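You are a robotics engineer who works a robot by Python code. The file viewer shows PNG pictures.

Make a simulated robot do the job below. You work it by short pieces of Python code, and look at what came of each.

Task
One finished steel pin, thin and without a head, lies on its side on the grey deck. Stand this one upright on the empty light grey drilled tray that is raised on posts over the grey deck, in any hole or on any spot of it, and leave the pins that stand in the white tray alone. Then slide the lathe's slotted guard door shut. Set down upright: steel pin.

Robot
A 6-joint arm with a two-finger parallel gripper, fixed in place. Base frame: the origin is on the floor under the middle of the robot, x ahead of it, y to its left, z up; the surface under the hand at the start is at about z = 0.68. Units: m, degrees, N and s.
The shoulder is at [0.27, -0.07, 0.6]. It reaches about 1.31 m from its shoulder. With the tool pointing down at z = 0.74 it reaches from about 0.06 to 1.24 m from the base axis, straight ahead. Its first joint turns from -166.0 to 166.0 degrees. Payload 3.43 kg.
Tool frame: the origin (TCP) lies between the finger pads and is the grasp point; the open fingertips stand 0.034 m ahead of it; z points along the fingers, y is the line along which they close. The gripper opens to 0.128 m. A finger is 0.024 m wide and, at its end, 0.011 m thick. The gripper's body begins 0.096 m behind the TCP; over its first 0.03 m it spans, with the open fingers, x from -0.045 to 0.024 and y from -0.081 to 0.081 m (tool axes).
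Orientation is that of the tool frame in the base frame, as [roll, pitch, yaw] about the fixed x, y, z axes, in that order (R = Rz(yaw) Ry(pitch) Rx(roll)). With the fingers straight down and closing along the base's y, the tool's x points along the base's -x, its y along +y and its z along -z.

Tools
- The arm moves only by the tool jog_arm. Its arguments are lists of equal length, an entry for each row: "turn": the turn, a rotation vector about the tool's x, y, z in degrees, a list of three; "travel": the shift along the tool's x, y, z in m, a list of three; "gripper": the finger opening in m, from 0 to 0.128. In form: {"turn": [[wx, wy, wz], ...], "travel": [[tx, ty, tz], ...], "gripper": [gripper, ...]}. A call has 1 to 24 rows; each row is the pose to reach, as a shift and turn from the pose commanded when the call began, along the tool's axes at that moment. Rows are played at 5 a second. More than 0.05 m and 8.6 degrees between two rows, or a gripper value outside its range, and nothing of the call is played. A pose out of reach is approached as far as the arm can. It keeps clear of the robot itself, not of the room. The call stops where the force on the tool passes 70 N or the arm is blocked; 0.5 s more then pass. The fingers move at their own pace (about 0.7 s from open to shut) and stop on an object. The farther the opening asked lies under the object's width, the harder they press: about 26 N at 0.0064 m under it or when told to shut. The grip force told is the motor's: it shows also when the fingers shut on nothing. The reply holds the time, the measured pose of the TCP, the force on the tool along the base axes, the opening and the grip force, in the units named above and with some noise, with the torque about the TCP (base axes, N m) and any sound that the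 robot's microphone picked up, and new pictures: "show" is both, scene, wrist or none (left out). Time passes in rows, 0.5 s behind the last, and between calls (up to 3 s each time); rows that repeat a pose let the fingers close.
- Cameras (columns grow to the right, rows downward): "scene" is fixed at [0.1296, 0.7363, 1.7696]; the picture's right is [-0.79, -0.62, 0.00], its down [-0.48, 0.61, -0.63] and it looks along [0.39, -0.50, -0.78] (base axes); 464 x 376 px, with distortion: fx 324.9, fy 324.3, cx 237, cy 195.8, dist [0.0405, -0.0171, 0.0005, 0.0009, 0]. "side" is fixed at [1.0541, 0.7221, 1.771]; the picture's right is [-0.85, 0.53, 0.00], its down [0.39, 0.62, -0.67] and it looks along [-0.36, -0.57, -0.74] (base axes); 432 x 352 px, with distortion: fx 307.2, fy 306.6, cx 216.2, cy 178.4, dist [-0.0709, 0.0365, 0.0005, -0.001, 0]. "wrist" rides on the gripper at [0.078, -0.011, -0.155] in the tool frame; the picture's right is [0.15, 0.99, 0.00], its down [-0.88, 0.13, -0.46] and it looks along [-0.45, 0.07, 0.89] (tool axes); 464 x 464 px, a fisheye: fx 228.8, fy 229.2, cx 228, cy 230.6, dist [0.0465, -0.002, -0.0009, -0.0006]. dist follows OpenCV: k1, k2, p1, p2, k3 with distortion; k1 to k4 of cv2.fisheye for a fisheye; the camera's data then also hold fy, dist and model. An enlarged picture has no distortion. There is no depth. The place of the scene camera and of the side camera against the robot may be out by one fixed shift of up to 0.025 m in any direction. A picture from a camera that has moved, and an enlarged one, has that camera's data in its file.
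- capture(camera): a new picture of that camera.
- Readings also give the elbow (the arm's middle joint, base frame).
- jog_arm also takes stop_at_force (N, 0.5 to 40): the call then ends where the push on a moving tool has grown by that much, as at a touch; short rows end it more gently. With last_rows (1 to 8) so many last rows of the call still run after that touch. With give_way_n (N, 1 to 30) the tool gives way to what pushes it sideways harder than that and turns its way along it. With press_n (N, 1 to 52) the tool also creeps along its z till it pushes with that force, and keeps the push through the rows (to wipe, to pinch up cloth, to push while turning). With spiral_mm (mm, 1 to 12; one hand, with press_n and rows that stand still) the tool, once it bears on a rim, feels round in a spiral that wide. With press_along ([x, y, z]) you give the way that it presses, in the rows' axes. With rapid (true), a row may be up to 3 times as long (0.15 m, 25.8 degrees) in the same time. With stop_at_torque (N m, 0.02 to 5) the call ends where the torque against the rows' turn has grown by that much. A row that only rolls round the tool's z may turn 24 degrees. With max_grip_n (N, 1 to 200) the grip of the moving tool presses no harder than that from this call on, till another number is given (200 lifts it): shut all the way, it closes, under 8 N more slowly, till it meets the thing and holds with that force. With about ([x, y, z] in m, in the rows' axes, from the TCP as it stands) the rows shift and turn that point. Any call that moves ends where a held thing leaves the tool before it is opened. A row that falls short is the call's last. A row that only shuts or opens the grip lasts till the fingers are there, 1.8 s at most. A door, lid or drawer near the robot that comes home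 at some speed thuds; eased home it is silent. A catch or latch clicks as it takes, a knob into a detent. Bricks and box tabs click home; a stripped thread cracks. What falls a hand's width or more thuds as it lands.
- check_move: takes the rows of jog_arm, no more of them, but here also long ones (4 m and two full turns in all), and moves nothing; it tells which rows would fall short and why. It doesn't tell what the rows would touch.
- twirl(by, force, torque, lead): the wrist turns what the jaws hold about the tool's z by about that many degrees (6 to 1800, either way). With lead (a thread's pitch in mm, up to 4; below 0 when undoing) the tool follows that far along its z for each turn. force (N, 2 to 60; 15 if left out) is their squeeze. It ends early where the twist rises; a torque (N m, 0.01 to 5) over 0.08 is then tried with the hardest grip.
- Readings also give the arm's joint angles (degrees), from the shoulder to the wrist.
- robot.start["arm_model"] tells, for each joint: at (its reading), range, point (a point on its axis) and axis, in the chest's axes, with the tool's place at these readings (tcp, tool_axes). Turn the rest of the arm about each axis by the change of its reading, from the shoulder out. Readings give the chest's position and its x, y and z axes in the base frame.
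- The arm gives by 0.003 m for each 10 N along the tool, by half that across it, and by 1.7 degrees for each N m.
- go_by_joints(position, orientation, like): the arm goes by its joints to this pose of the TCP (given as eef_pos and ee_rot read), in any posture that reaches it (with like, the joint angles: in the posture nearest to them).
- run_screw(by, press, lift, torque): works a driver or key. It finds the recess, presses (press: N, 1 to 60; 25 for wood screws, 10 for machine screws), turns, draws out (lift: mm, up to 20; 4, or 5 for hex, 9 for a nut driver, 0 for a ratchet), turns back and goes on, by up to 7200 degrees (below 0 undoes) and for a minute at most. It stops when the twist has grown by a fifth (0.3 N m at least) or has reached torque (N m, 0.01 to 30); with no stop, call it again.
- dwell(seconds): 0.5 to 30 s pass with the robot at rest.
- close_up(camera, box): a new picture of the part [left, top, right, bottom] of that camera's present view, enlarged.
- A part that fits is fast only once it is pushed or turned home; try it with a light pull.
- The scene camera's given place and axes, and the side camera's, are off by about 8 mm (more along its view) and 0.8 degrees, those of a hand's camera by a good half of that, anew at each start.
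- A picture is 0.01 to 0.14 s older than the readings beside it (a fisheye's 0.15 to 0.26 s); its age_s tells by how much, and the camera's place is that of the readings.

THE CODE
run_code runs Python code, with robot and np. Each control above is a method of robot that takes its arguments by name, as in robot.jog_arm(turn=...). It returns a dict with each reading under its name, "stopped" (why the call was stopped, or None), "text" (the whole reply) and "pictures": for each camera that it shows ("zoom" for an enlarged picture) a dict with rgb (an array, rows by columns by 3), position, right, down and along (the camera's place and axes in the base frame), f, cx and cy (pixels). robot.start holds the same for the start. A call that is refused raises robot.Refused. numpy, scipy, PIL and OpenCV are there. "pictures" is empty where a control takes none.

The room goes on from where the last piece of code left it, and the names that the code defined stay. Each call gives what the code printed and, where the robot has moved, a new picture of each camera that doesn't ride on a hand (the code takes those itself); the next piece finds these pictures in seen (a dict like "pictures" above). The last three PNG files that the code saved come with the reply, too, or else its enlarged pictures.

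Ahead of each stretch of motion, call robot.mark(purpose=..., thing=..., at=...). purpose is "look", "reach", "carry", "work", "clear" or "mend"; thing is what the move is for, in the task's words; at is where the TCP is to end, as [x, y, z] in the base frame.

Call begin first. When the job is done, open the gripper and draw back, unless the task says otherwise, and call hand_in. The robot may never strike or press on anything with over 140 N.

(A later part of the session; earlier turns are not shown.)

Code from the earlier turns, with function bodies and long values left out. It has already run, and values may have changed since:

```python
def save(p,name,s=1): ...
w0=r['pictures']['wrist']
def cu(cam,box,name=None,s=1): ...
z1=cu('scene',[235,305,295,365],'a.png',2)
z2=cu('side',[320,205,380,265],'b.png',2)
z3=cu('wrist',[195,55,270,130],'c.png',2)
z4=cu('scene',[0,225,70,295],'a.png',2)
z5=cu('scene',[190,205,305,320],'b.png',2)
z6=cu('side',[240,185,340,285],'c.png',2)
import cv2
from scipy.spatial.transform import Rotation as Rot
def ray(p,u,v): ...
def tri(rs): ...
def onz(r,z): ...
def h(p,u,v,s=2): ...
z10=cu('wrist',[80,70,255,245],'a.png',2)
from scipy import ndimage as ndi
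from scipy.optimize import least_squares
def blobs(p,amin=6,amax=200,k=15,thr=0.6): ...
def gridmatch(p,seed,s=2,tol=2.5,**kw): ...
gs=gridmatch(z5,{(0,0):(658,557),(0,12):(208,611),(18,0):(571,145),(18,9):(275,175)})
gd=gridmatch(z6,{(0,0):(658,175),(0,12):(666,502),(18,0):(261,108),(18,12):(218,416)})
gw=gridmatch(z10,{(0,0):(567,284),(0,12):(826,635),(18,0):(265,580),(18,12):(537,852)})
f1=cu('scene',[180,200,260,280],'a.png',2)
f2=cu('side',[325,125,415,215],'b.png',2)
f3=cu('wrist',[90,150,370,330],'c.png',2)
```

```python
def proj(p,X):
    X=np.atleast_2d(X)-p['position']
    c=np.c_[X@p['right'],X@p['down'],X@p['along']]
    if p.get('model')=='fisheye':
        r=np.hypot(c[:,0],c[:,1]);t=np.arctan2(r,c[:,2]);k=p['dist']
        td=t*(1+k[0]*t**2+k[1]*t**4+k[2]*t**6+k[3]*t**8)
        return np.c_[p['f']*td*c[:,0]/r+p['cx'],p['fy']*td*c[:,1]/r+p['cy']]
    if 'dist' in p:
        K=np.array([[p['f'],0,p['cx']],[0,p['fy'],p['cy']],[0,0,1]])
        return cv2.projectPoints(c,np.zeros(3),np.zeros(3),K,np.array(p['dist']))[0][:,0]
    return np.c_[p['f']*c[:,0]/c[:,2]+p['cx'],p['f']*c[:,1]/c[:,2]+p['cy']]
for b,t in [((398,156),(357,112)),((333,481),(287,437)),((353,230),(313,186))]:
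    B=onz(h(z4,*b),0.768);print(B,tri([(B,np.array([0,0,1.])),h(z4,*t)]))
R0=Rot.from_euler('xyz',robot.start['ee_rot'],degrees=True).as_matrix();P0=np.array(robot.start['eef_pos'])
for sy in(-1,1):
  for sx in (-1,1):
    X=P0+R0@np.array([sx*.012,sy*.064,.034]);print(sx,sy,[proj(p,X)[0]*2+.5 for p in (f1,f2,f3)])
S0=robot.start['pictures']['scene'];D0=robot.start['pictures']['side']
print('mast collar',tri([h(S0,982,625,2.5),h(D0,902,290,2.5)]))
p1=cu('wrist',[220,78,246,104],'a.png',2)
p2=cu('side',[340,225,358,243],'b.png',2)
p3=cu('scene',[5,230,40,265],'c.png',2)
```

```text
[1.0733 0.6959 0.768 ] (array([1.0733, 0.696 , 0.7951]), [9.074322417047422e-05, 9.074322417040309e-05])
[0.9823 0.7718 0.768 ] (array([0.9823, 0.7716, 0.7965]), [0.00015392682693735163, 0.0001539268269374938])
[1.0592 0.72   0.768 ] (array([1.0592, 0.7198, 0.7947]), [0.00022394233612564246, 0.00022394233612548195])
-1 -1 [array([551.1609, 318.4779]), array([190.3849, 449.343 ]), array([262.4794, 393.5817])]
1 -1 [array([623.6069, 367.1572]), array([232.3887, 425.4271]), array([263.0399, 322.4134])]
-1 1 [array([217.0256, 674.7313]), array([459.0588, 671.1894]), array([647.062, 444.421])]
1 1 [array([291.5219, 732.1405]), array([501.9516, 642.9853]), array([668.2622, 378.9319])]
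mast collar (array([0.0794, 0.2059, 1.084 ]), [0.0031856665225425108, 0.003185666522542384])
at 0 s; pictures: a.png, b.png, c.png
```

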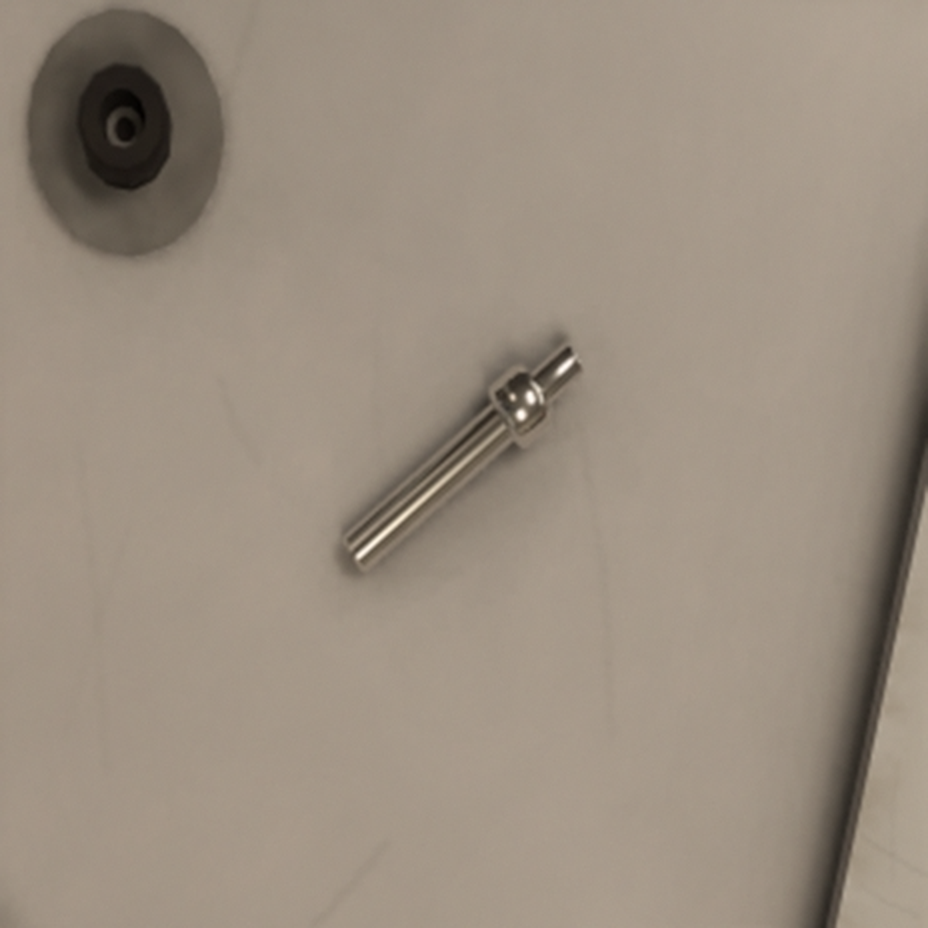

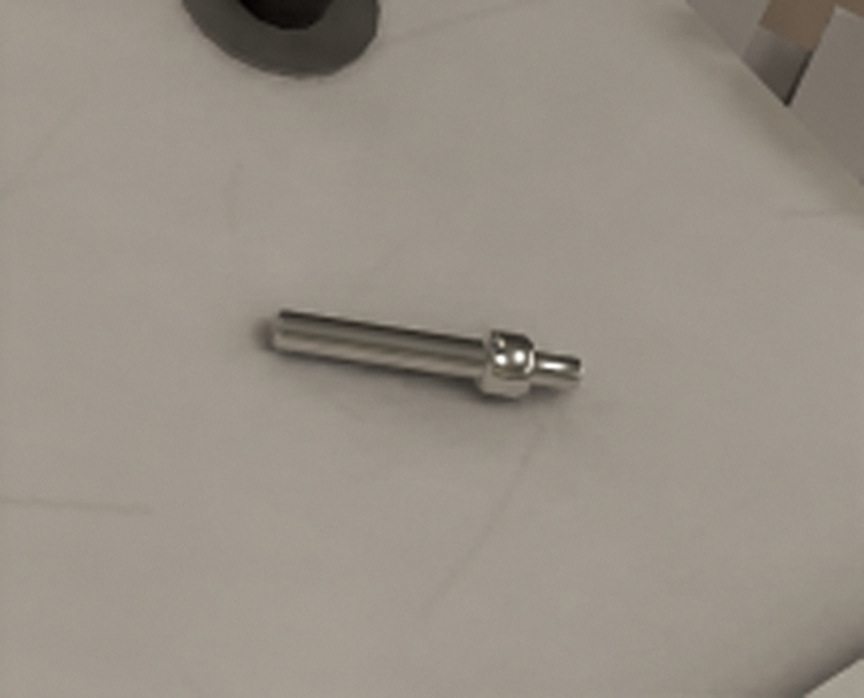

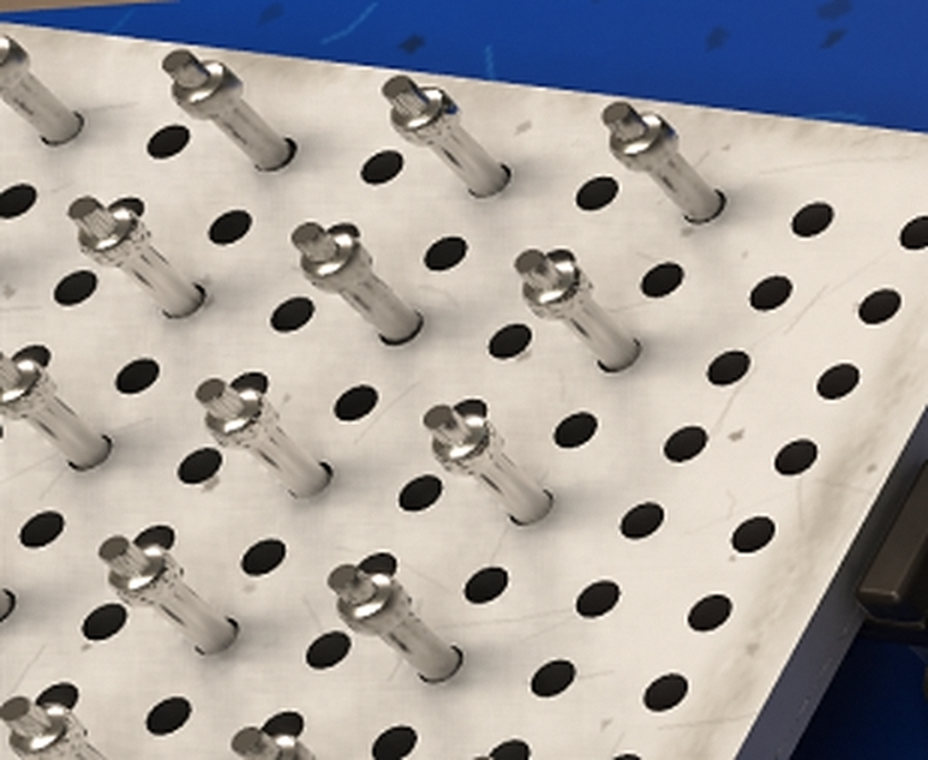

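```python
def uv2(u,v,s=2): return np.array([(u+.5)/s-.5,(v+.5)/s-.5])
GR=[('scene',None,z5,gs),('side',None,z6,gd),('wrist',0,z10,gw)]
def tp(x,y,z): return P0+R0@np.array([x,y,z])
KN=[('scene',None,f1,tp(-.012,-.064,.034),uv2(605,233),1.5),('scene',None,f1,tp(.012,-.064,.034),uv2(679,281),1.5),
    ('side',None,f2,tp(-.012,-.064,.034),uv2(187,391),1.5),('side',None,f2,tp(-.012,.064,.034),uv2(453,609),1.5),
    ('wrist',0,f3,tp(-.012,-.064,.034),uv2(244,388),2),('wrist',0,f3,tp(.012,-.064,.034),uv2(243,315),2),
    ('wrist',0,f3,tp(-.012,.064,.034),uv2(630,438),2),('wrist',0,f3,tp(.012,.064,.034),uv2(649,373),2)]
PT={'hole':[('scene',None,z1,uv2(112,233)),('side',None,z2,uv2(297,504)),('wrist',0,z3,uv2(503,880))],
    'washer':[('scene',None,z1,uv2(664,282)),('side',None,z2,uv2(359,202)),('wrist',0,z3,uv2(273,305))],
    'corner':[('scene',None,z1,uv2(828,434)),('side',None,z2,uv2(462,151)),('wrist',0,z3,uv2(317,39))],
    'shank':[('scene',None,z1,uv2(434,290)),('side',None,z2,uv2(358,327)),('wrist',0,z3,uv2(403,545))],
    'stub':[('scene',None,z1,uv2(461,452)),('side',None,z2,uv2(473,344)),('wrist',0,z3,uv2(527,432))],
    'bigh':[('scene',None,z1,uv2(195,627)),('side',None,z2,uv2(593,522)),('wrist',0,z3,uv2(794,604))],
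    'corner2':[('scene',None,z5,uv2(646,54)),('side',None,z6,uv2(122,59)),('wrist',0,z10,uv2(131,568))]}
def corr(p,cam,pid,x):
    q=dict(p);C=np.c_[p['right'],p['down'],p['along']]
    U,_,Vt=np.linalg.svd(C);C=U@Vt
    o={'scene':0,'side':6,'wrist':12}[cam]
    pos=np.array(p['position'])+C@x[o+3:o+6];C=C@Rot.from_rotvec(x[o:o+3]).as_matrix()
    if cam!='wrist': pos=pos+x[18:21]
    elif pid is not None:
        k=29+6*pid;pos=pos+x[k+3:k+6];C=Rot.from_rotvec(x[k:k+3]).as_matrix()@C
    q['position']=pos;q['right'],q['down'],q['along']=C.T
    return q
def grid(G,x):
    G=np.atleast_2d(G).astype(float)
    return x[21:24]+Rot.from_euler('zyx',[x[24],x[27],x[28]]).apply(np.c_[G[:,0]*x[25],G[:,1]*x[26],0*G[:,0]])
def BA(npose):
    global XC,PX
    names=list(PT);n0=29+6*npose
    x0=np.zeros(n0+3*len(names));x0[21:27]=[.29,.33,.75,-.78,.013,.018]
    for i,n in enumerate(names): x0[n0+3*i:n0+3*i+3]=tri([ray(p,*u) for c,k,p,u in PT[n]])[0]
    def res(x,v=False):
        r=[]
        for c,k,p,(G,U) in GR:
            e=proj(corr(p,c,k,x),grid(G,x))-U;r.append(e.ravel()/0.5)
            if v: print('grid',c,k,np.sqrt((e**2).mean()).round(3))
        for c,k,p,X,u,s in KN:
            e=proj(corr(p,c,None,x),X)[0]-u;r.append(e/s)
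            if v: print('kn',c,e.round(1),end='; ')
        for i,n in enumerate(names):
            es=[proj(corr(p,c,k,x),x[n0+3*i:n0+3*i+3])[0]-u for c,k,p,u in PT[n]]
            r+= [e/0.7 for e in es]
            if v: print('\n',n,x[n0+3*i:n0+3*i+3],np.round(es,1).tolist(),end='')
        d=np.radians
        r+=[x[0:3]/d(.5),x[3:6]/[.005,.005,.01],x[6:9]/d(.5),x[9:12]/[.005,.005,.01],x[12:15]/d(.35),x[15:18]/[.003,.003,.005],x[18:21]/.014,x[27:29]/d(.1)]
        for k in range(npose): r+=[x[29+6*k:32+6*k]/d(.08),x[32+6*k:35+6*k]/.0004]
        return np.concatenate(r)
    s=least_squares(res,x0,x_scale='jac');res(s.x,True);XC=s.x
    sd=np.sqrt(np.diag(np.linalg.inv(s.jac.T@s.jac)))
    PX={n:XC[n0+3*i:n0+3*i+3] for i,n in enumerate(names)}
    print('\nscene',np.degrees(XC[:3]),XC[3:6],'side',np.degrees(XC[6:9]),XC[9:12],'\nwrist',np.degrees(XC[12:15]),XC[15:18],'sd',np.degrees(sd[12:15]),sd[15:18],'shift',XC[18:21],'\ntray',XC[21:29],sd[21:27])
BA(1)
```

```text
grid scene None 0.071
grid side None 0.044
grid wrist 0 0.037
kn scene [-1.  -1.2]; kn scene [-0.9 -0.3]; kn side [-0.2 -0.1]; kn side [ 0.  -1.1]; kn wrist [ 1.2 -1.6]; kn wrist [ 1.6 -0.7]; kn wrist [-0.3 -1. ]; kn wrist [ 0.4 -1.2]; 
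 hole [0.3319 0.4876 0.6828] [[-0.5, 0.0], [0.2, 0.0], [-0.4, -0.3]]
 washer [0.2174 0.4121 0.6831] [[-0.1, -0.0], [-0.1, 0.0], [0.0, -0.1]]
 corner [0.1668 0.4166 0.6819] [[-0.1, -0.6], [-0.6, 0.6], [0.6, -0.6]]
 shank [0.2609 0.4499 0.6855] [[-0.7, 0.2], [0.0, -0.1], [-0.4, -0.4]]
 stub [0.2337 0.477  0.688 ] [[-0.3, 0.0], [-0.6, -0.3], [0.4, -0.3]]
 bigh [0.2597 0.5487 0.695 ] [[-0.5, 0.2], [-0.1, -0.3], [-0.3, -0.3]]
 corner2 [0.4778 0.0586 0.6821] [[-0.3, -0.0], [-0.2, -0.4], [0.2, -0.3]]
scene [-1.1849  0.5788 -0.6346] [-0.0029 -0.0015  0.009 ] side [-0.0684  0.0317 -0.0965] [0.0029 0.0009 0.0002] 
wrist [-0.1425  0.3363 -0.0327] [ 0.0043  0.0023 -0.0012] sd [0.1396 0.1541 0.1925] [0.0008 0.0007 0.0012] shift [ 0.0136  0.0143 -0.0112] 
tray [ 0.2886  0.3382  0.7377 -0.7759  0.0133  0.0183 -0.0012 -0.0003] [0.0011 0.0011 0.0025 0.0036 0.0001 0.0001]
at 0 s; pictures: none, as the robot has not moved
```

```python
def cr(p,cam,u,v,s=2,pid=None): return h(corr(p,cam,pid,XC),u,v,s)
print('knurl1',tri([cr(z2,'side',736,523),cr(z1,'scene',166,756)]))
print('knurl2',tri([cr(z2,'side',800,481),cr(w0,'wrist',573,167)]))
print('mast collar',tri([cr(S0,'scene',982,625,2.5),cr(D0,'side',902,290,2.5)]))
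print('head',tri([cr(S0,'scene',990,480,2.5),cr(D0,'side',935,185,2.5)]))
Z=np.array([0,0,1.])
a=PX['shank']-PX['stub'];L=np.linalg.norm(a);col=PX['stub']+a/L*0.009;a[2]=0;a/=np.linalg.norm(a);print(L,a,col)
def Rgrasp(a,th):
    t=np.radians(th);z=-np.cos(t)*Z+np.sin(t)*a;x=np.cos(t)*a+np.sin(t)*Z
    return np.c_[x,np.cross(z,x),z]
CORN=np.array([-.012,0,.034])
cmdP,cmdR=P0.copy(),R0.copy()
def rows(poses):
    return dict(turn=[np.degrees(Rot.from_matrix(cmdR.T@R).as_rotvec()).tolist() for P,R,g in poses],travel=[(cmdR.T@(P-cmdP)).tolist() for P,R,g in poses],gripper=[float(g) for P,R,g in poses])
for th in (45,40,35):
    Rg=Rgrasp(a,th);Pg=np.r_[col[:2],.683]-Rg@CORN
    Rp=Rgrasp(a,th-90+3.5);Pp=grid([2,6],XC)[0]+Z*.02-Rp@CORN
    print(th,Pg,Pp,Rot.from_matrix(Rg).as_euler('xyz',degrees=True))
    print(robot.check_move(**rows([(Pg+Z*.06,Rg,.03),(Pg,Rg,.03),(Pg+Z*.1,Rg,.03),(Pp+Z*.05,Rp,.03),(Pp,Rp,.03)]))['text'])
```

```text
knurl1 (array([0.2452, 0.5799, 0.7282]), [0.00027380262352207384, 0.00027380262352230103])
knurl2 (array([0.2116, 0.5801, 0.7245]), [0.0007728126692585879, 0.0007728126692583834])
mast collar (array([0.0841, 0.2204, 1.0659]), [0.0014723223789119319, 0.0014723223789117467])
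head (array([0.1466, 0.2435, 1.2661]), [0.003054842419098991, 0.0030548424190988844])
0.038483157281919256 [ 0.7089 -0.7053  0.    ] [0.2401 0.4706 0.6874]
45 [0.229  0.4816 0.7155] [0.4068 0.3758 0.7753] [180.     -45.     -44.8517]
every row is in reach
40 [0.2311 0.4796 0.7168] [0.4078 0.3748 0.7725] [180.     -40.     -44.8517]
every row is in reach
35 [0.2332 0.4775 0.7177] [0.4086 0.374  0.7695] [180.     -35.     -44.8517]
every row is in reach
at 0 s; pictures: scene, side
```

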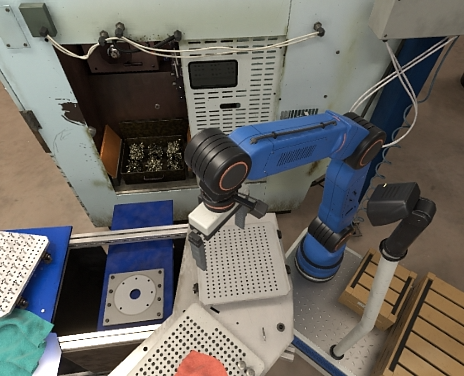

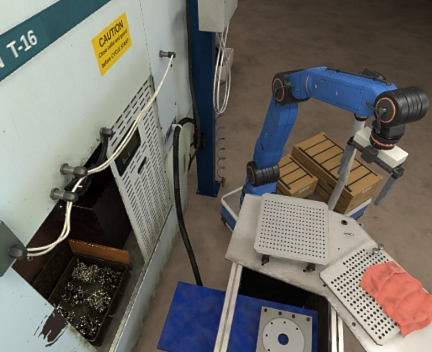

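```python
AM=robot.start['arm_model'];CH=np.array(robot.start['chest position']);CA=np.array(robot.start['chest axes']).T
def fk(q,pts=False):
    R=np.eye(3);t=np.zeros(3);ps=[]
    for i in range(7):
        p=np.array(AM['point'][i]);ps.append(CH+CA@(R@p+t))
        Ri=Rot.from_rotvec(np.array(AM['axis'][i])*np.radians(q[i]-AM['at'][i])).as_matrix()
        t=t+R@(p-Ri@p);R=R@Ri
    P=CH+CA@(R@np.array(AM['tcp'])+t);RR=CA@R@np.array(AM['tool_axes']).T
    return (P,RR,np.array(ps)) if pts else (P,RR)
def ik(P,R,q0):
    def f(v):
        p,r=fk(np.insert(v,2,0));return np.r_[p-P,0.3*Rot.from_matrix(r@R.T).as_rotvec()]
    s=least_squares(f,np.delete(np.array(q0,float),2),method='lm');return np.insert(s.x,2,0),s.cost
def segd(p,a,b):
    t=np.clip((p-a)@(b-a)/((b-a)@(b-a)),0,1);return np.linalg.norm(a+t*(b-a)-p)
def sm(t): return t*t*(3-2*t)
def slerp(Ra,Rb,t): return Ra@Rot.from_rotvec(Rot.from_matrix(Ra.T@Rb).as_rotvec()*t).as_matrix()
def simpath(poses,q,every=1):
    for i,(P,R,g) in enumerate(poses):
        q,c=ik(P,R,q);ps=fk(q,True)[2]
        d=[min(segd(np.array(m),ps[i],ps[j]) for i,j in((1,3),(3,4),(4,5))) for m in ([.084,.22,1.066],[.147,.243,1.25])]
        if i%every==0 or i==len(poses)-1: print(P,q.round(0),'%.0e'%c,np.round(d,3))
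    return q
q0=np.array(robot.start['joint angles']);print(fk(q0))
Rg=Rgrasp(a,42);Pg=np.r_[col[:2],.683]-Rg@CORN
q=simpath([(P0+(Pg-P0)*t,slerp(R0,Rg,t),0) for t in np.linspace(0,1,11)],q0)
Rp=Rgrasp(a,42-90+3.5);Pp=grid([2,6],XC)[0]+Z*.02-Rp@CORN
q=simpath([(Pg+(Pp-Pg)*t,slerp(Rg,Rp,t),0) for t in np.linspace(0,1,7)],q)
d1=cu('scene',[205,85,255,125],'a.png',2)
d2=cu('side',[115,135,170,185],'b.png',2)
d3=cu('wrist',[2,270,50,335],'c.png',2)
```

```text
(array([0.3988, 0.4677, 1.1188]), array([[-1.    ,  0.0004,  0.0016],
       [ 0.0004,  1.    , -0.0003],
       [-0.0016, -0.0003, -1.    ]]))
[0.4008 0.4694 1.1176] [-76.   7.   0.  64.   0. 109.  76.] 4e-33 [0.288 0.194]
[0.3837 0.4705 1.0775] [-78.   7.   0.  69.   0. 110.  65.] 3e-32 [0.283 0.185]
[0.3667 0.4716 1.0373] [-80.   8.   0.  73.  -0. 110.  54.] 3e-32 [0.273 0.176]
[0.3496 0.4727 0.9972] [-82.   9.   0.  77.  -1. 110.  43.] 8e-32 [0.259 0.168]
[0.3326 0.4738 0.9571] [-85.  10.   0.  81.  -3. 109.  33.] 5e-32 [0.243 0.159]
[0.3155 0.4749 0.9169] [-88.  12.   0.  84.  -6. 108.  22.] 1e-32 [0.224 0.153]
[0.2985 0.476  0.8768] [-91.  13.   0.  88.  -8. 107.  12.] 3e-32 [0.203 0.151]
[0.2814 0.4771 0.8367] [-94.  15.   0.  91. -11. 105.   2.] 2e-32 [0.182 0.15 ]
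[0.2644 0.4782 0.7966] [-97.  17.   0.  94. -14. 103.  -8.] 6e-32 [0.16  0.152]
[0.2473 0.4793 0.7564] [-100.   19.    0.   97.  -18.   99.  -18.] 6e-32 [0.139 0.154]
[0.2303 0.4804 0.7163] [-103.   21.    0.  100.  -21.   96.  -27.] 3e-32 [0.118 0.157]
[0.2303 0.4804 0.7163] [-103.   21.    0.  100.  -21.   96.  -27.] 3e-32 [0.118 0.157]
[0.2598 0.4629 0.7258] [-99.  13.   0. 106. -16.  84. -32.] 8e-32 [0.148 0.154]
[0.2893 0.4453 0.7354] [-92.   6.   0. 112.  -9.  72. -39.] 4e-32 [0.18  0.171]
[0.3189 0.4278 0.7449] [-84.  -1.   0. 117.   1.  63. -52.] 4e-32 [0.219 0.209]
[0.3484 0.4103 0.7545] [-74.  -5.   0. 122.  16.  57. -70.] 9e-32 [0.262 0.251]
[0.3779 0.3927 0.7641] [-62.  -7.   0. 126.  35.  57. -91.] 1e-32 [0.303 0.29 ]
[0.4074 0.3752 0.7736] [ -51.   -7.    0.  129.   51.   64. -110.] 4e-32 [0.334 0.318]
at 0 s; pictures: a.png, b.png, c.png
```

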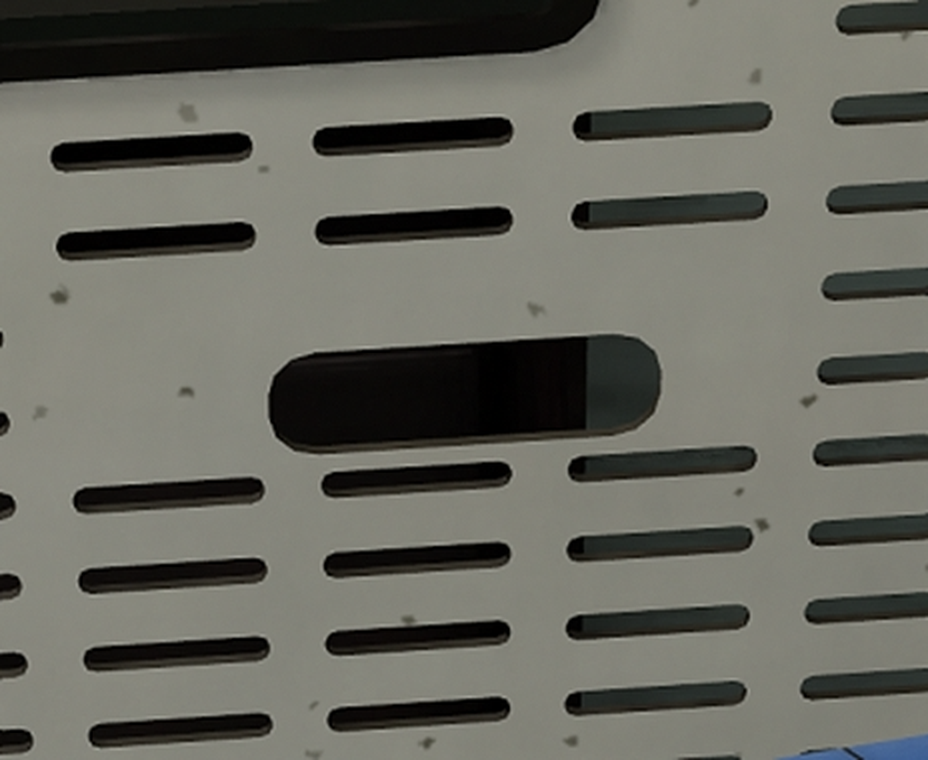

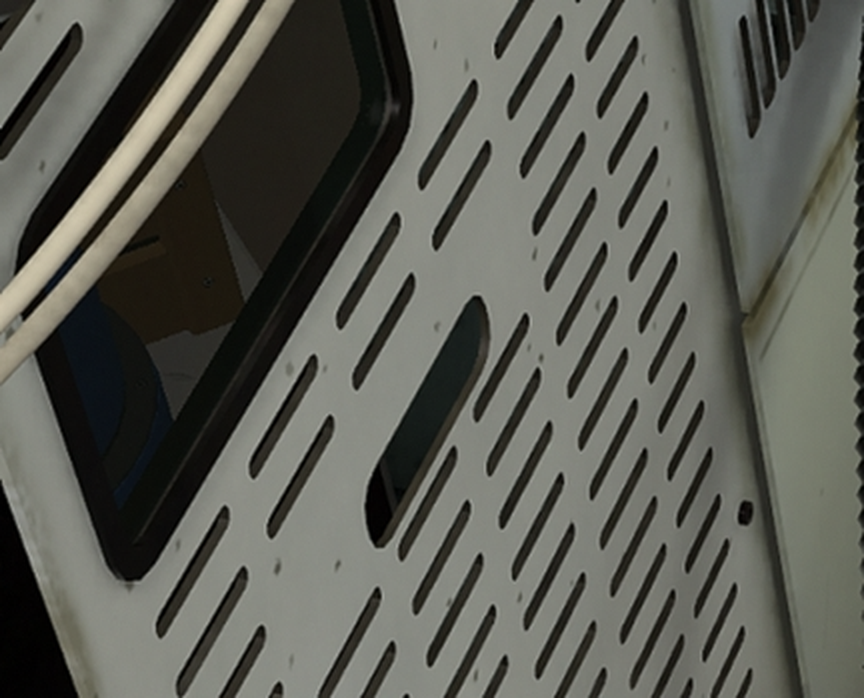

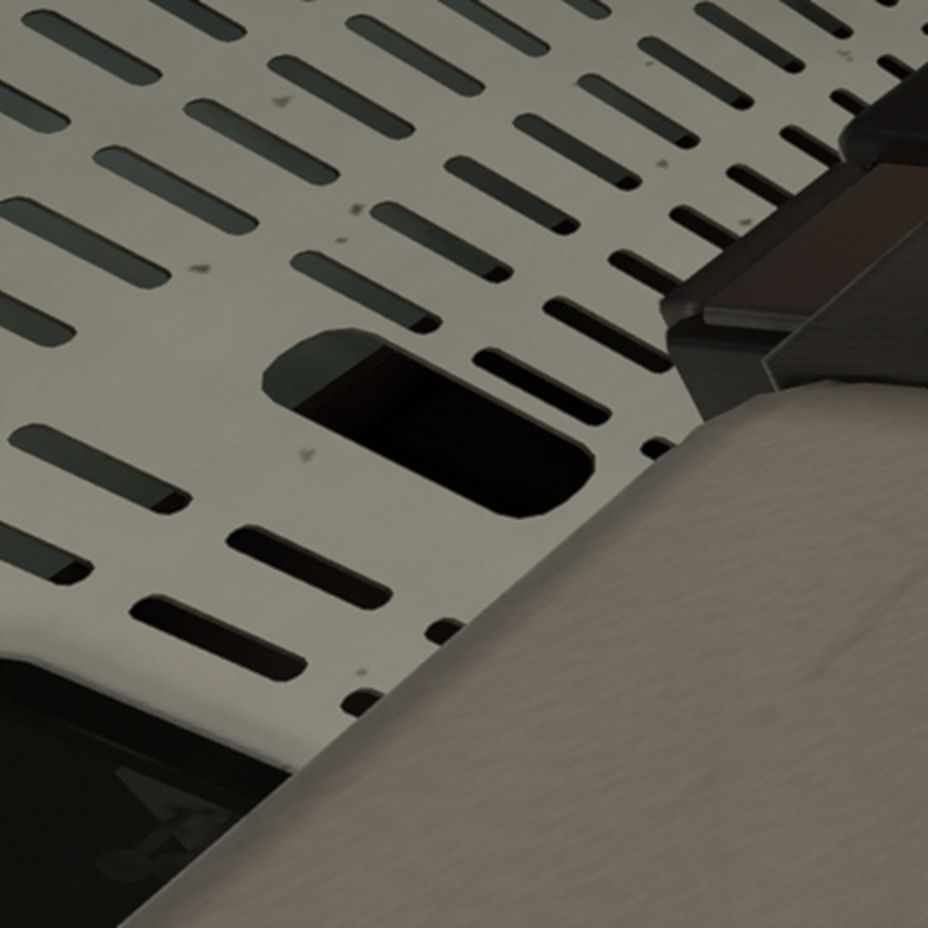

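```python
def add(n,s=None,d=None,w=None,ps=None):
    PT[n]=[(c,k,p,uv2(*u)) for c,k,p,u in (('scene',None,ps[0],s),('side',None,ps[1],d),('wrist',0,ps[2],w)) if u is not None]
ps=(d1,d2,d3)
add('dA',(535,309),(437,327),(307,455),ps);add('dB',(808,401),(535,254),(200,268),ps);add('dC',(762,525),(541,359),(356,209),ps)
add('dE',(186,391),(338,566),None,ps);add('dF',(59,296),(274,587),None,ps)
BA(1)
m1=cu('scene',[345,160,455,270],'a.png',2)
m2=cu('side',[335,55,415,135],'b.png',2)
```

```text
grid scene None 0.085
grid side None 0.067
grid wrist 0 0.038
kn scene [-0.4 -1.1]; kn scene [-0.4 -0.1]; kn side [0.1 0.3]; kn side [-0.2 -1. ]; kn wrist [ 1.3 -1. ]; kn wrist [ 1.7 -0.1]; kn wrist [-0.2 -0.5]; kn wrist [ 0.5 -0.6]; 
 hole [0.3314 0.4875 0.68  ] [[-0.6, 0.1], [0.1, -0.2], [-0.4, -0.4]]
 washer [0.2164 0.4116 0.6802] [[-0.4, 0.2], [-0.2, -0.3], [-0.1, -0.2]]
 corner [0.1655 0.4161 0.679 ] [[-0.5, -0.3], [-0.7, 0.3], [0.4, -0.7]]
 shank [0.2601 0.4496 0.6826] [[-0.9, 0.3], [-0.1, -0.3], [-0.5, -0.5]]
 stub [0.2328 0.4768 0.6851] [[-0.5, 0.2], [-0.8, -0.5], [0.3, -0.4]]
 bigh [0.2589 0.5489 0.6922] [[-0.7, 0.3], [-0.2, -0.5], [-0.3, -0.3]]
 corner2 [0.4778 0.0562 0.6791] [[-0.3, -0.0], [-0.2, -0.4], [0.2, -0.3]]
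 dA [ 0.8506 -0.1446  0.9293] [[-0.1, -0.5], [0.3, 0.9], [-0.4, -0.3]]
 dB [ 0.8061 -0.1891  0.9   ] [[0.2, -0.5], [0.3, 1.0], [-0.2, 0.0]]
 dC [ 0.8129 -0.1827  0.8658] [[-0.1, -0.5], [0.2, 0.3], [0.0, -0.4]]
 dE [ 0.9061 -0.0894  0.9128] [[0.2, -0.4], [0.2, 0.6]]
 dF [ 0.9274 -0.0714  0.9366] [[-1.5, 2.8], [-1.4, -3.6]]
scene [-1.2492  0.6907 -0.6925] [-0.0037 -0.0007  0.0091] side [-0.173  -0.0038 -0.0326] [ 0.0025 -0.0003 -0.0004] 
wrist [-0.1647  0.3116 -0.0136] [ 0.0043  0.0019 -0.0012] sd [0.1346 0.1465 0.1912] [0.0007 0.0007 0.0012] shift [ 0.0147  0.0149 -0.0082] 
tray [ 0.2879  0.3374  0.7352 -0.7762  0.0133  0.0184 -0.001  -0.0003] [0.0011 0.0011 0.0025 0.0035 0.0001 0.0001]
at 0 s; pictures: a.png, b.png
```

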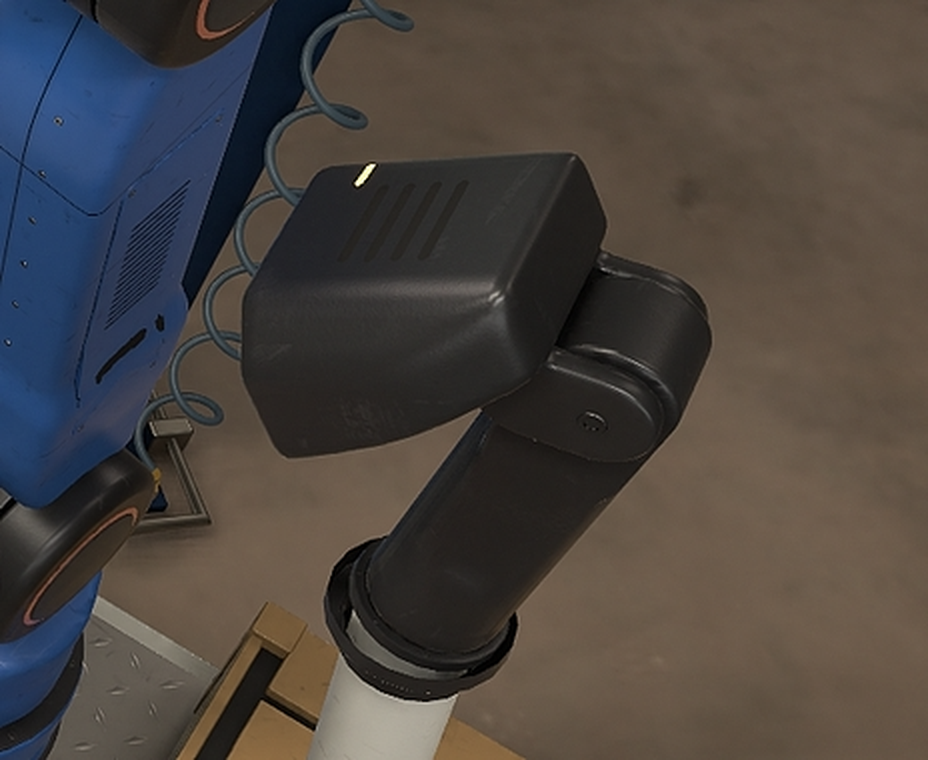

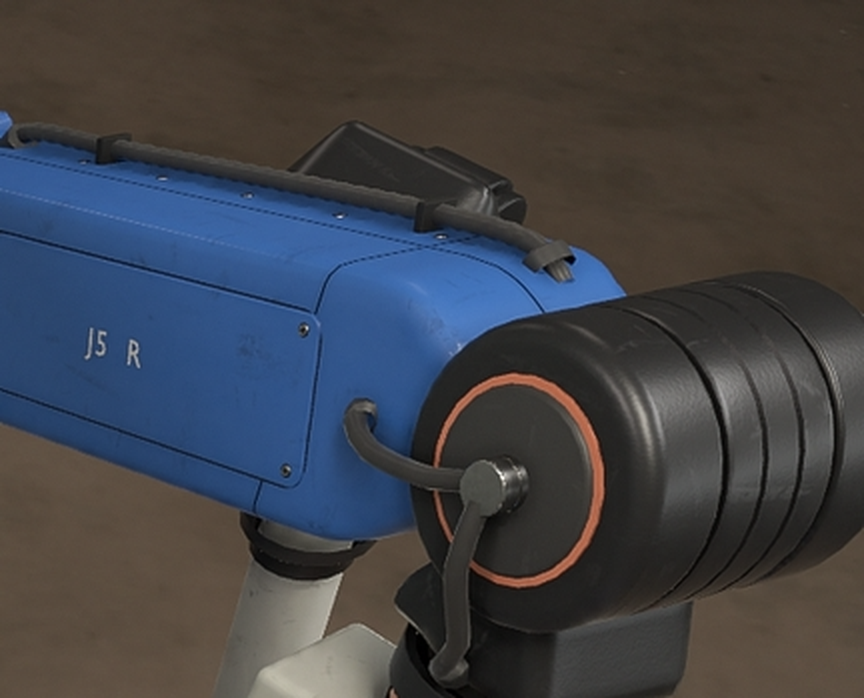

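```python
del PT['dF'];BA(1)
c1=tri([cr(m1,'scene',572,156),cr(m2,'side',355,122)]);c2=tri([cr(m1,'scene',497,297),cr(m2,'side',490,190)]);print(c1,c2)
def onpl(r,p,n): o,d=r; return o+d*((p-o)@n)/(d@n)
n=c2[0]-c1[0];n/=np.linalg.norm(n)
HP=[onpl(cr(m1,'scene',*u),c2[0]+n*.005,n) for u in[(287,456),(243,365),(246,295),(535,375)]];print(n,HP)
HP=HP+[p-n*.075 for p in HP]
a=PX['shank']-PX['stub'];L=np.linalg.norm(a);col=PX['stub']+a/L*0.009;a[2]=0;a/=np.linalg.norm(a)
def bez(c,t):
    c=[np.array(x,float) for x in c]
    while len(c)>1: c=[c[i]+(c[i+1]-c[i])*t for i in range(len(c)-1)]
    return c[0]
def simpath(poses,q,every=1):
    pr=None
    for i,(P,R,g) in enumerate(poses):
        q,c=ik(P,R,q);ps=fk(q,True)[2]
        d=[min(segd(np.array(m),ps[i],ps[j]) for i,j in((1,3),(3,4),(4,5))) for m in [[.084,.22,1.066]]+HP]
        st=(0,0) if pr is None else (np.linalg.norm(P-pr[0]),np.degrees(Rot.from_matrix(R@pr[1].T).magnitude()));pr=(P,R)
        if i%every==0 or i==len(poses)-1: print(P,q.round(0),'%.0e'%c,np.round([d[0],min(d[1:])],3),np.round(st,3))
    return q
TH=42
Rg=Rgrasp(a,TH);Pg=np.r_[col[:2],.682]-Rg@CORN;Ppre=Pg+Z*.045
path=[(bez([P0,[.37,.47,.93],Ppre+[.0,0,.08],Ppre],sm(t)),slerp(R0,Rg,.3*t+.7*sm(t)),.128+(.03-.128)*min(1,t*1.5)) for t in np.linspace(0,1,25)[1:]]
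q=simpath(path,q0)
```

```text
grid scene None 0.072
grid side None 0.048
grid wrist 0 0.037
kn scene [-0.9 -1. ]; kn scene [-0.8 -0.1]; kn side [-0.2 -0.1]; kn side [-0.1 -1.2]; kn wrist [ 1.2 -1.3]; kn wrist [ 1.6 -0.4]; kn wrist [-0.3 -0.8]; kn wrist [ 0.4 -1. ]; 
 hole [0.3318 0.4876 0.6823] [[-0.6, 0.0], [0.2, -0.0], [-0.5, -0.4]]
 washer [0.2173 0.4121 0.6826] [[-0.2, 0.0], [-0.1, -0.0], [-0.1, -0.2]]
 corner [0.1666 0.4166 0.6814] [[-0.3, -0.5], [-0.6, 0.6], [0.4, -0.7]]
 shank [0.2608 0.4499 0.685 ] [[-0.9, 0.2], [-0.0, -0.2], [-0.5, -0.5]]
 stub [0.2336 0.477  0.6875] [[-0.4, 0.1], [-0.7, -0.3], [0.3, -0.4]]
 bigh [0.2596 0.5488 0.6945] [[-0.6, 0.2], [-0.1, -0.3], [-0.3, -0.3]]
 corner2 [0.4777 0.0582 0.6816] [[-0.3, -0.1], [-0.2, -0.3], [0.2, -0.3]]
 dA [ 0.8491 -0.1422  0.9305] [[-0.4, 0.1], [-0.0, -0.0], [-0.4, -0.4]]
 dB [ 0.8047 -0.1865  0.9013] [[-0.0, -0.0], [0.0, 0.3], [-0.2, -0.0]]
 dC [ 0.8115 -0.1801  0.8673] [[-0.3, -0.0], [-0.0, -0.3], [-0.0, -0.3]]
 dE [ 0.9045 -0.0871  0.9141] [[-0.2, 0.3], [-0.2, -0.4]]
scene [-1.2223  0.6043 -0.6388] [-0.0031 -0.0017  0.0093] side [-0.0814  0.0256 -0.0658] [0.0031 0.0008 0.0003] 
wrist [-0.1742  0.3285 -0.007 ] [ 0.0043  0.0021 -0.0011] sd [0.1346 0.1465 0.1912] [0.0007 0.0007 0.0012] shift [ 0.0139  0.0144 -0.0106] 
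tray [ 0.2885  0.3381  0.7372 -0.7762  0.0133  0.0183 -0.0011 -0.0003] [0.0011 0.0011 0.0025 0.0035 0.0001 0.0001]
(array([0.1256, 0.1968, 1.2621]), [0.00016870084063263927, 0.0001687008406327231]) (array([0.1238, 0.2589, 1.2613]), [2.4940298328908267e-05, 2.4940298328825712e-05])
[-0.0291  0.9995 -0.0132] [array([0.1471, 0.2633, 1.1631]), array([0.1715, 0.2644, 1.192 ]), array([0.1804, 0.265 , 1.2209]), array([0.1048, 0.2631, 1.2457])]
[0.4003 0.4694 1.1148] [-76.   7.   0.  64.   0. 110.  74.] 3e-32 [0.286 0.147] [0 0]
[0.3989 0.4694 1.1066] [-76.   7.   0.  65.   0. 110.  72.] 4e-32 [0.286 0.147] [0.008 3.143]
[0.3962 0.4695 1.094 ] [-77.   7.   0.  66.   0. 110.  68.] 5e-32 [0.285 0.145] [0.013 3.983]
[0.3923 0.4697 1.0775] [-77.   7.   0.  68.   0. 110.  64.] 8e-33 [0.284 0.143] [0.017 4.74 ]
[0.3867 0.4699 1.0581] [-78.   7.   0.  71.   0. 109.  60.] 4e-32 [0.282 0.14 ] [0.02  5.412]
[0.3793 0.4703 1.0365] [-79.   7.   0.  73.  -0. 109.  55.] 3e-32 [0.278 0.137] [0.023 6.   ]
[0.3701 0.4708 1.0135] [-80.   8.   0.  76.  -1. 108.  50.] 9e-33 [0.271 0.132] [0.025 6.504]
[0.3592 0.4715 0.9899] [-81.   8.   0.  78.  -1. 108.  45.] 3e-32 [0.263 0.128] [0.026 6.924]
[0.3467 0.4723 0.9661] [-83.   9.   0.  81.  -2. 107.  39.] 3e-32 [0.254 0.123] [0.027 7.261]
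[0.333  0.4732 0.9428] [-85.  10.   0.  83.  -3. 107.  34.] 2e-32 [0.243 0.118] [0.027 7.513]
[0.3186 0.4741 0.9202] [-87.  11.   0.  85.  -4. 107.  29.] 3e-32 [0.23  0.113] [0.027 7.681]
[0.3039 0.4751 0.8986] [-89.  12.   0.  86.  -5. 106.  23.] 5e-32 [0.218 0.106] [0.026 7.765]
[0.2897 0.4761 0.8783] [-91.  13.   0.  88.  -6. 106.  18.] 3e-32 [0.204 0.099] [0.025 7.765]
[0.2763 0.4771 0.8594] [-93.  14.   0.  89.  -8. 106.  12.] 2e-32 [0.191 0.091] [0.023 7.681]
[0.2643 0.478  0.8419] [-95.  15.   0.  90.  -9. 105.   7.] 3e-32 [0.179 0.087] [0.021 7.513]
[0.254  0.4787 0.826 ] [-96.  16.   0.  91. -11. 105.   2.] 4e-32 [0.167 0.084] [0.019 7.261]
[0.2457 0.4793 0.8116] [-98.  17.   0.  92. -12. 104.  -3.] 3e-32 [0.157 0.083] [0.017 6.924]
[0.2395 0.4798 0.7988] [-99.  18.   0.  93. -14. 104.  -8.] 1e-32 [0.148 0.08 ] [0.014 6.504]
[0.2351 0.4801 0.7877] [-100.   18.    0.   94.  -15.  103.  -13.] 4e-32 [0.14  0.077] [0.012 6.   ]
[0.2324 0.4803 0.7783] [-101.   19.    0.   95.  -17.  102.  -17.] 4e-32 [0.134 0.076] [0.01  5.412]
[0.2309 0.4804 0.7707] [-102.   19.    0.   96.  -18.  101.  -21.] 4e-32 [0.129 0.075] [0.008 4.74 ]
[0.2303 0.4804 0.765 ] [-103.   19.    0.   97.  -19.  101.  -24.] 2e-31 [0.126 0.074] [0.006 3.983]
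[0.2302 0.4804 0.7615] [-103.   19.    0.   97.  -20.  100.  -27.] 4e-32 [0.123 0.073] [0.004 3.143]
[0.2302 0.4804 0.7603] [-103.   19.    0.   97.  -21.  100.  -29.] 1e-32 [0.121 0.073] [0.001 2.219]
at 0 s; pictures: none, as the robot has not moved
```

```python
def fframe(q):
    ps=fk(q,True)[2];ax=ps[5]-ps[4];ax/=np.linalg.norm(ax)
    lat=np.cross(Z,ax);lat/=np.linalg.norm(lat);up=np.cross(ax,lat)
    return ps[5],np.c_[ax,lat,up]
o,F=fframe(q0)
for th in (25,30,35,42):
  for dz in (0,.03):
    Rg=Rgrasp(a,th);Pg=np.r_[col[:2],.682]-Rg@CORN
    q,c=ik(Pg+Z*dz,Rg,[-100,19,0,97,-20,100,-27]);o_,F_=fframe(q)
    print(th,dz,q.round(0),[(F_.T@(p-o_)).round(3) for p in (HP[0],HP[4],HP[5],np.array([.084,.22,1.066]))])
g1=cu('scene',[225,95,395,200],'a.png',2)
g2=cu('side',[265,55,415,130],'b.png',2)
```

```text
25 0 [-100.   14.    0.  106.  -14.   82.  -31.] [array([-0.349,  0.064,  0.054]), array([-0.414,  0.074,  0.018]), array([-0.431,  0.05 ,  0.042]), array([-0.329,  0.133, -0.047])]
25 0.03 [-100.   13.    0.  103.  -14.   85.  -31.] [array([-0.332,  0.064,  0.047]), array([-0.399,  0.074,  0.015]), array([-0.415,  0.05 ,  0.04 ]), array([-0.318,  0.133, -0.054])]
30 0 [-101.   16.    0.  104.  -16.   86.  -29.] [array([-0.37 ,  0.057,  0.051]), array([-0.434,  0.069,  0.016]), array([-0.452,  0.045,  0.039]), array([-0.348,  0.127, -0.048])]
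30 0.03 [-101.   15.    0.  102.  -16.   89.  -30.] [array([-0.353,  0.057,  0.046]), array([-0.419,  0.069,  0.014]), array([-0.435,  0.045,  0.038]), array([-0.337,  0.127, -0.055])]
35 0 [-102.   18.    0.  102.  -18.   90.  -28.] [array([-0.391,  0.05 ,  0.05 ]), array([-0.455,  0.064,  0.013]), array([-0.473,  0.04 ,  0.036]), array([-0.367,  0.121, -0.049])]
35 0.03 [-102.   17.    0.  100.  -18.   93.  -29.] [array([-0.374,  0.05 ,  0.045]), array([-0.44 ,  0.064,  0.013]), array([-0.457,  0.04 ,  0.036]), array([-0.356,  0.121, -0.054])]
42 0 [-103.   21.    0.  100.  -21.   96.  -27.] [array([-0.422,  0.042,  0.048]), array([-0.485,  0.058,  0.011]), array([-0.504,  0.034,  0.033]), array([-0.395,  0.114, -0.049])]
42 0.03 [-103.   20.    0.   98.  -21.   99.  -28.] [array([-0.404,  0.042,  0.045]), array([-0.47 ,  0.058,  0.011]), array([-0.487,  0.034,  0.035]), array([-0.383,  0.114, -0.053])]
at 0 s; pictures: a.png, b.png
```

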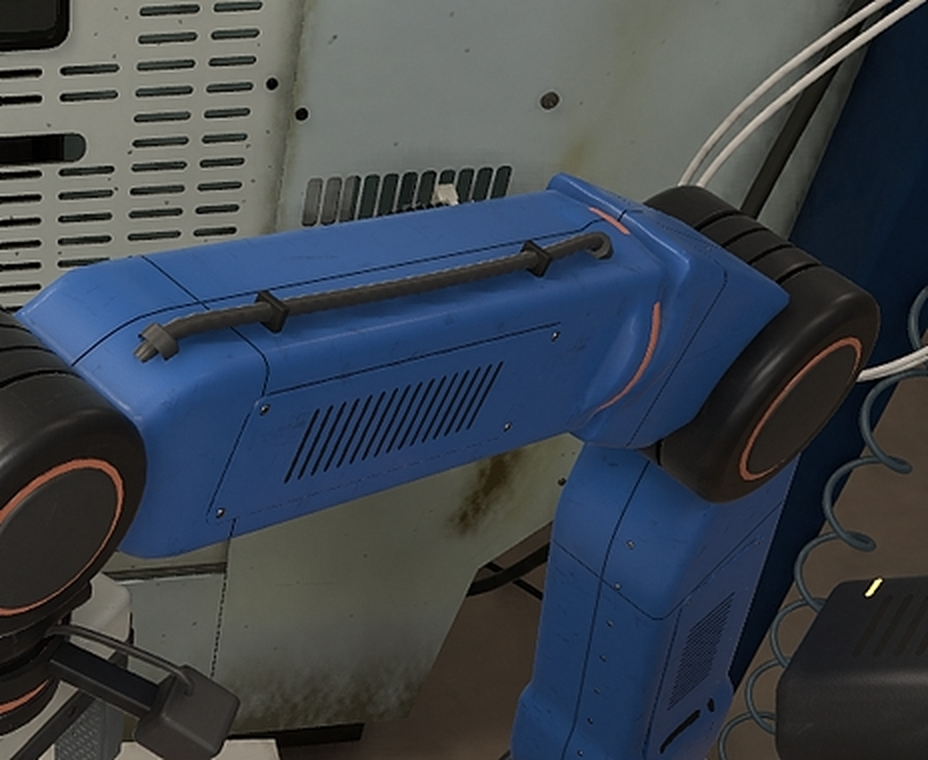

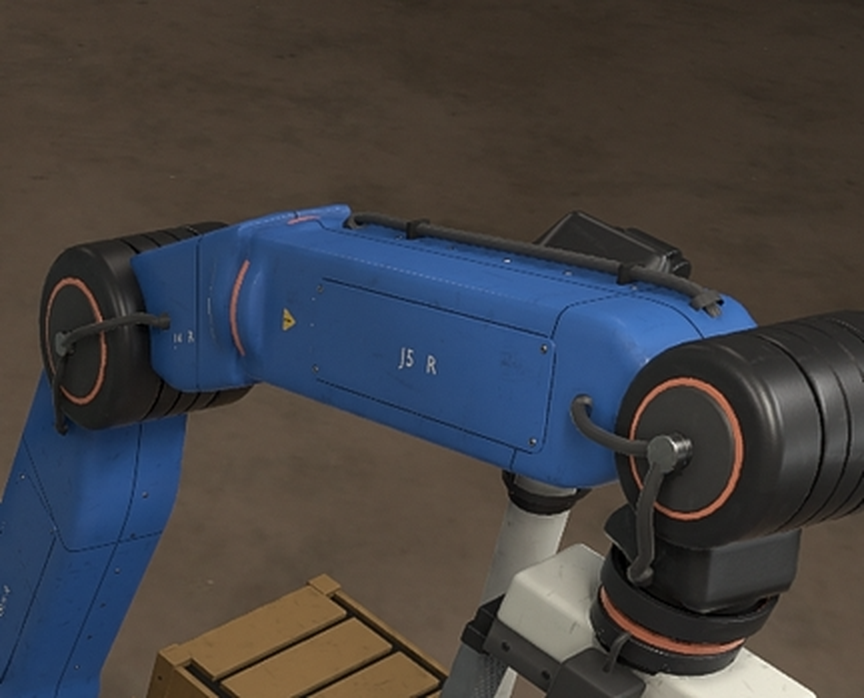

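```python
ps=fk(q0,True)[2];E=ps[3];lat=F[:,1]
A,_=tri([(E,lat),cr(g1,'scene',801,408)]);B,_2=tri([(E,lat),cr(g2,'side',76,340)])
print(F.T@(A-o),_,F.T@(B-o),_2)
for u in[(861,345),(742,470),(878,310),(725,500)]: print('elbow',np.linalg.norm(onpl(cr(g1,'scene',*u),A,lat)-A))
# mirrored screws give half width
def mir(r):
    oo,d=r;return oo-2*lat*((oo-o)@lat),d-2*lat*(d@lat)
for s,d in[((265,409),(545,349)),((220,513),(532,441)),((555,336),(320,289)),((507,427),(316,369)),((657,305),(247,263)),((598,411),(242,354)),((787,295),(135,258))]:
    X,e=tri([cr(g1,'scene',*s),mir(cr(g2,'side',*d))]);print(F.T@(X-o),np.round(e,4))
for s,d in [((688,262),(345,207)),((556,176),(232,228)),((535,258),(418,228))]:
    X,e=tri([cr(g1,'scene',*s),cr(g2,'side',*d)]);print(F.T@(X-o),np.round(e,4))
```

```text
[-0.4866  0.0525 -0.0473] [0.0026709911663810744, 0.0026709911663808693] [-0.487  -0.0556 -0.0472] [0.0024828594105164616, 0.0024828594105162603]
elbow 0.03716105354613643
elbow 0.04194621355858114
elbow 0.051571939842357604
elbow 0.056728887652949776
[-0.0961  0.0298  0.0133] [0.0009 0.0009]
[-0.0954  0.0305 -0.0281] [0.0015 0.0015]
[-0.2643  0.0284  0.0122] [0.0014 0.0014]
[-0.2626  0.0291 -0.0293] [0.0013 0.0013]
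[-0.3324  0.0292  0.0161] [0.001 0.001]
[-0.3309  0.0306 -0.0344] [0.0017 0.0017]
[-0.4599  0.0276  0.0009] [0.0007 0.0007]
[-0.3319  0.0312  0.0372] [0.0006 0.0006]
[-0.3345 -0.0388  0.0359] [0.0009 0.0009]
[-0.2463  0.0142  0.0395] [0.0002 0.0002]
at 0 s; pictures: none, as the robot has not moved
```

```python
HS=np.array([HP[i]+(HP[j]-HP[i])*t for i,j in[(0,4),(1,5),(2,6),(0,1),(4,5),(1,2),(5,6),(0,3),(4,7)] for t in np.linspace(0,1,7)])
def clear(q):
    o,F=fframe(q);c=(HS-o)@F
    de=np.hypot(np.clip(np.abs(c[:,1])-.054,0,9),np.clip(np.hypot(c[:,0]+.487,c[:,2]+.047)-.055,0,9))
    top=np.interp(c[:,0],[-.6,-.47,-.335,-.3,0],[-.15,0,.038,.045,.045])
    dl=np.hypot(np.clip(np.abs(c[:,1])-.036,0,9),np.clip(c[:,2]-top,0,9))
    return min(de.min(),dl.min())
def simpath(poses,q,every=1):
    pr=(cmdP,cmdR)
    for i,(P,R,g) in enumerate(poses):
        q,c=ik(P,R,q)
        st=(np.linalg.norm(P-pr[0]),np.degrees(Rot.from_matrix(R@pr[1].T).magnitude()));pr=(P,R)
        if i%every==0 or i==len(poses)-1: print(P,q.round(0),'%.0e'%c,round(clear(q),3),np.round(st,3))
    return q
TH=33
Rg=Rgrasp(a,TH);Pg=np.r_[col[:2],.682]-Rg@CORN;Ppre=Pg+Z*.03
path=[(bez([P0,[.38,.47,.92],Ppre+[.02,0,.06],Ppre],sm(t)),slerp(R0,Rg,.3*t+.7*sm(t)),.128+(.026-.128)*min(1,t*1.5)) for t in np.linspace(0,1,23)[1:]]
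q=simpath(path,q0)
print(robot.check_move(**rows(path))['text'])
```

```text
[0.4004 0.4694 1.114 ] [-76.   7.   0.  64.   0. 110.  74.] 3e-32 0.11 [0.004 2.446]
[0.3992 0.4695 1.1039] [-76.   7.   0.  66.   0. 109.  71.] 4e-32 0.11 [0.01  3.528]
[0.3969 0.4695 1.0882] [-77.   7.   0.  68.   0. 109.  67.] 3e-32 0.109 [0.016 4.501]
[0.3931 0.4697 1.0678] [-77.   6.   0.  70.   0. 108.  62.] 5e-32 0.107 [0.021 5.366]
[0.3876 0.4699 1.044 ] [-78.   6.   0.  73.  -0. 107.  57.] 4e-33 0.104 [0.024 6.124]
[0.3802 0.4703 1.0176] [-79.   7.   0.  77.  -0. 105.  51.] 2e-33 0.101 [0.027 6.772]
[0.3707 0.4707 0.9899] [-80.   7.   0.  80.  -1. 104.  45.] 3e-32 0.095 [0.029 7.313]
[0.3593 0.4712 0.9615] [-81.   7.   0.  83.  -2. 103.  39.] 2e-32 0.089 [0.031 7.746]
[0.3462 0.4719 0.9335] [-83.   8.   0.  86.  -2. 102.  33.] 3e-32 0.082 [0.031 8.07 ]
[0.332  0.4725 0.9063] [-85.   9.   0.  88.  -3. 100.  27.] 9e-33 0.073 [0.031 8.287]
[0.3171 0.4733 0.8807] [-87.  10.   0.  90.  -5.  99.  21.] 1e-31 0.066 [0.03  8.395]
[0.3022 0.474  0.857 ] [-89.  11.   0.  92.  -6.  98.  15.] 3e-32 0.059 [0.028 8.395]
[0.288  0.4746 0.8355] [-91.  12.   0.  94.  -7.  97.   9.] 6e-32 0.053 [0.026 8.287]
[0.275  0.4752 0.8164] [-93.  13.   0.  95.  -8.  96.   4.] 2e-32 0.044 [0.023 8.07 ]
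[0.2636 0.4757 0.7997] [-95.  13.   0.  96. -10.  96.  -2.] 7e-32 0.038 [0.02  7.746]
[0.2542 0.4761 0.7854] [-97.  14.   0.  97. -11.  95.  -7.] 5e-32 0.034 [0.017 7.313]
[0.2469 0.4763 0.7735] [-98.  15.   0.  98. -13.  94. -12.] 3e-32 0.032 [0.014 6.772]
[0.2415 0.4765 0.764 ] [-99.  15.   0.  99. -14.  93. -17.] 2e-32 0.029 [0.011 6.124]
[0.2378 0.4766 0.7566] [-100.   16.    0.  100.  -15.   93.  -21.] 2e-32 0.027 [0.008 5.366]
[0.2355 0.4766 0.7513] [-101.   16.    0.  100.  -16.   92.  -25.] 6e-33 0.026 [0.006 4.501]
[0.2343 0.4767 0.7481] [-101.   16.    0.  101.  -17.   92.  -27.] 8e-32 0.024 [0.003 3.528]
[0.234  0.4767 0.7471] [-102.   16.    0.  101.  -18.   92.  -30.] 2e-32 0.023 [0.001 2.446]
every row is in reach
at 0 s; pictures: scene, side
```

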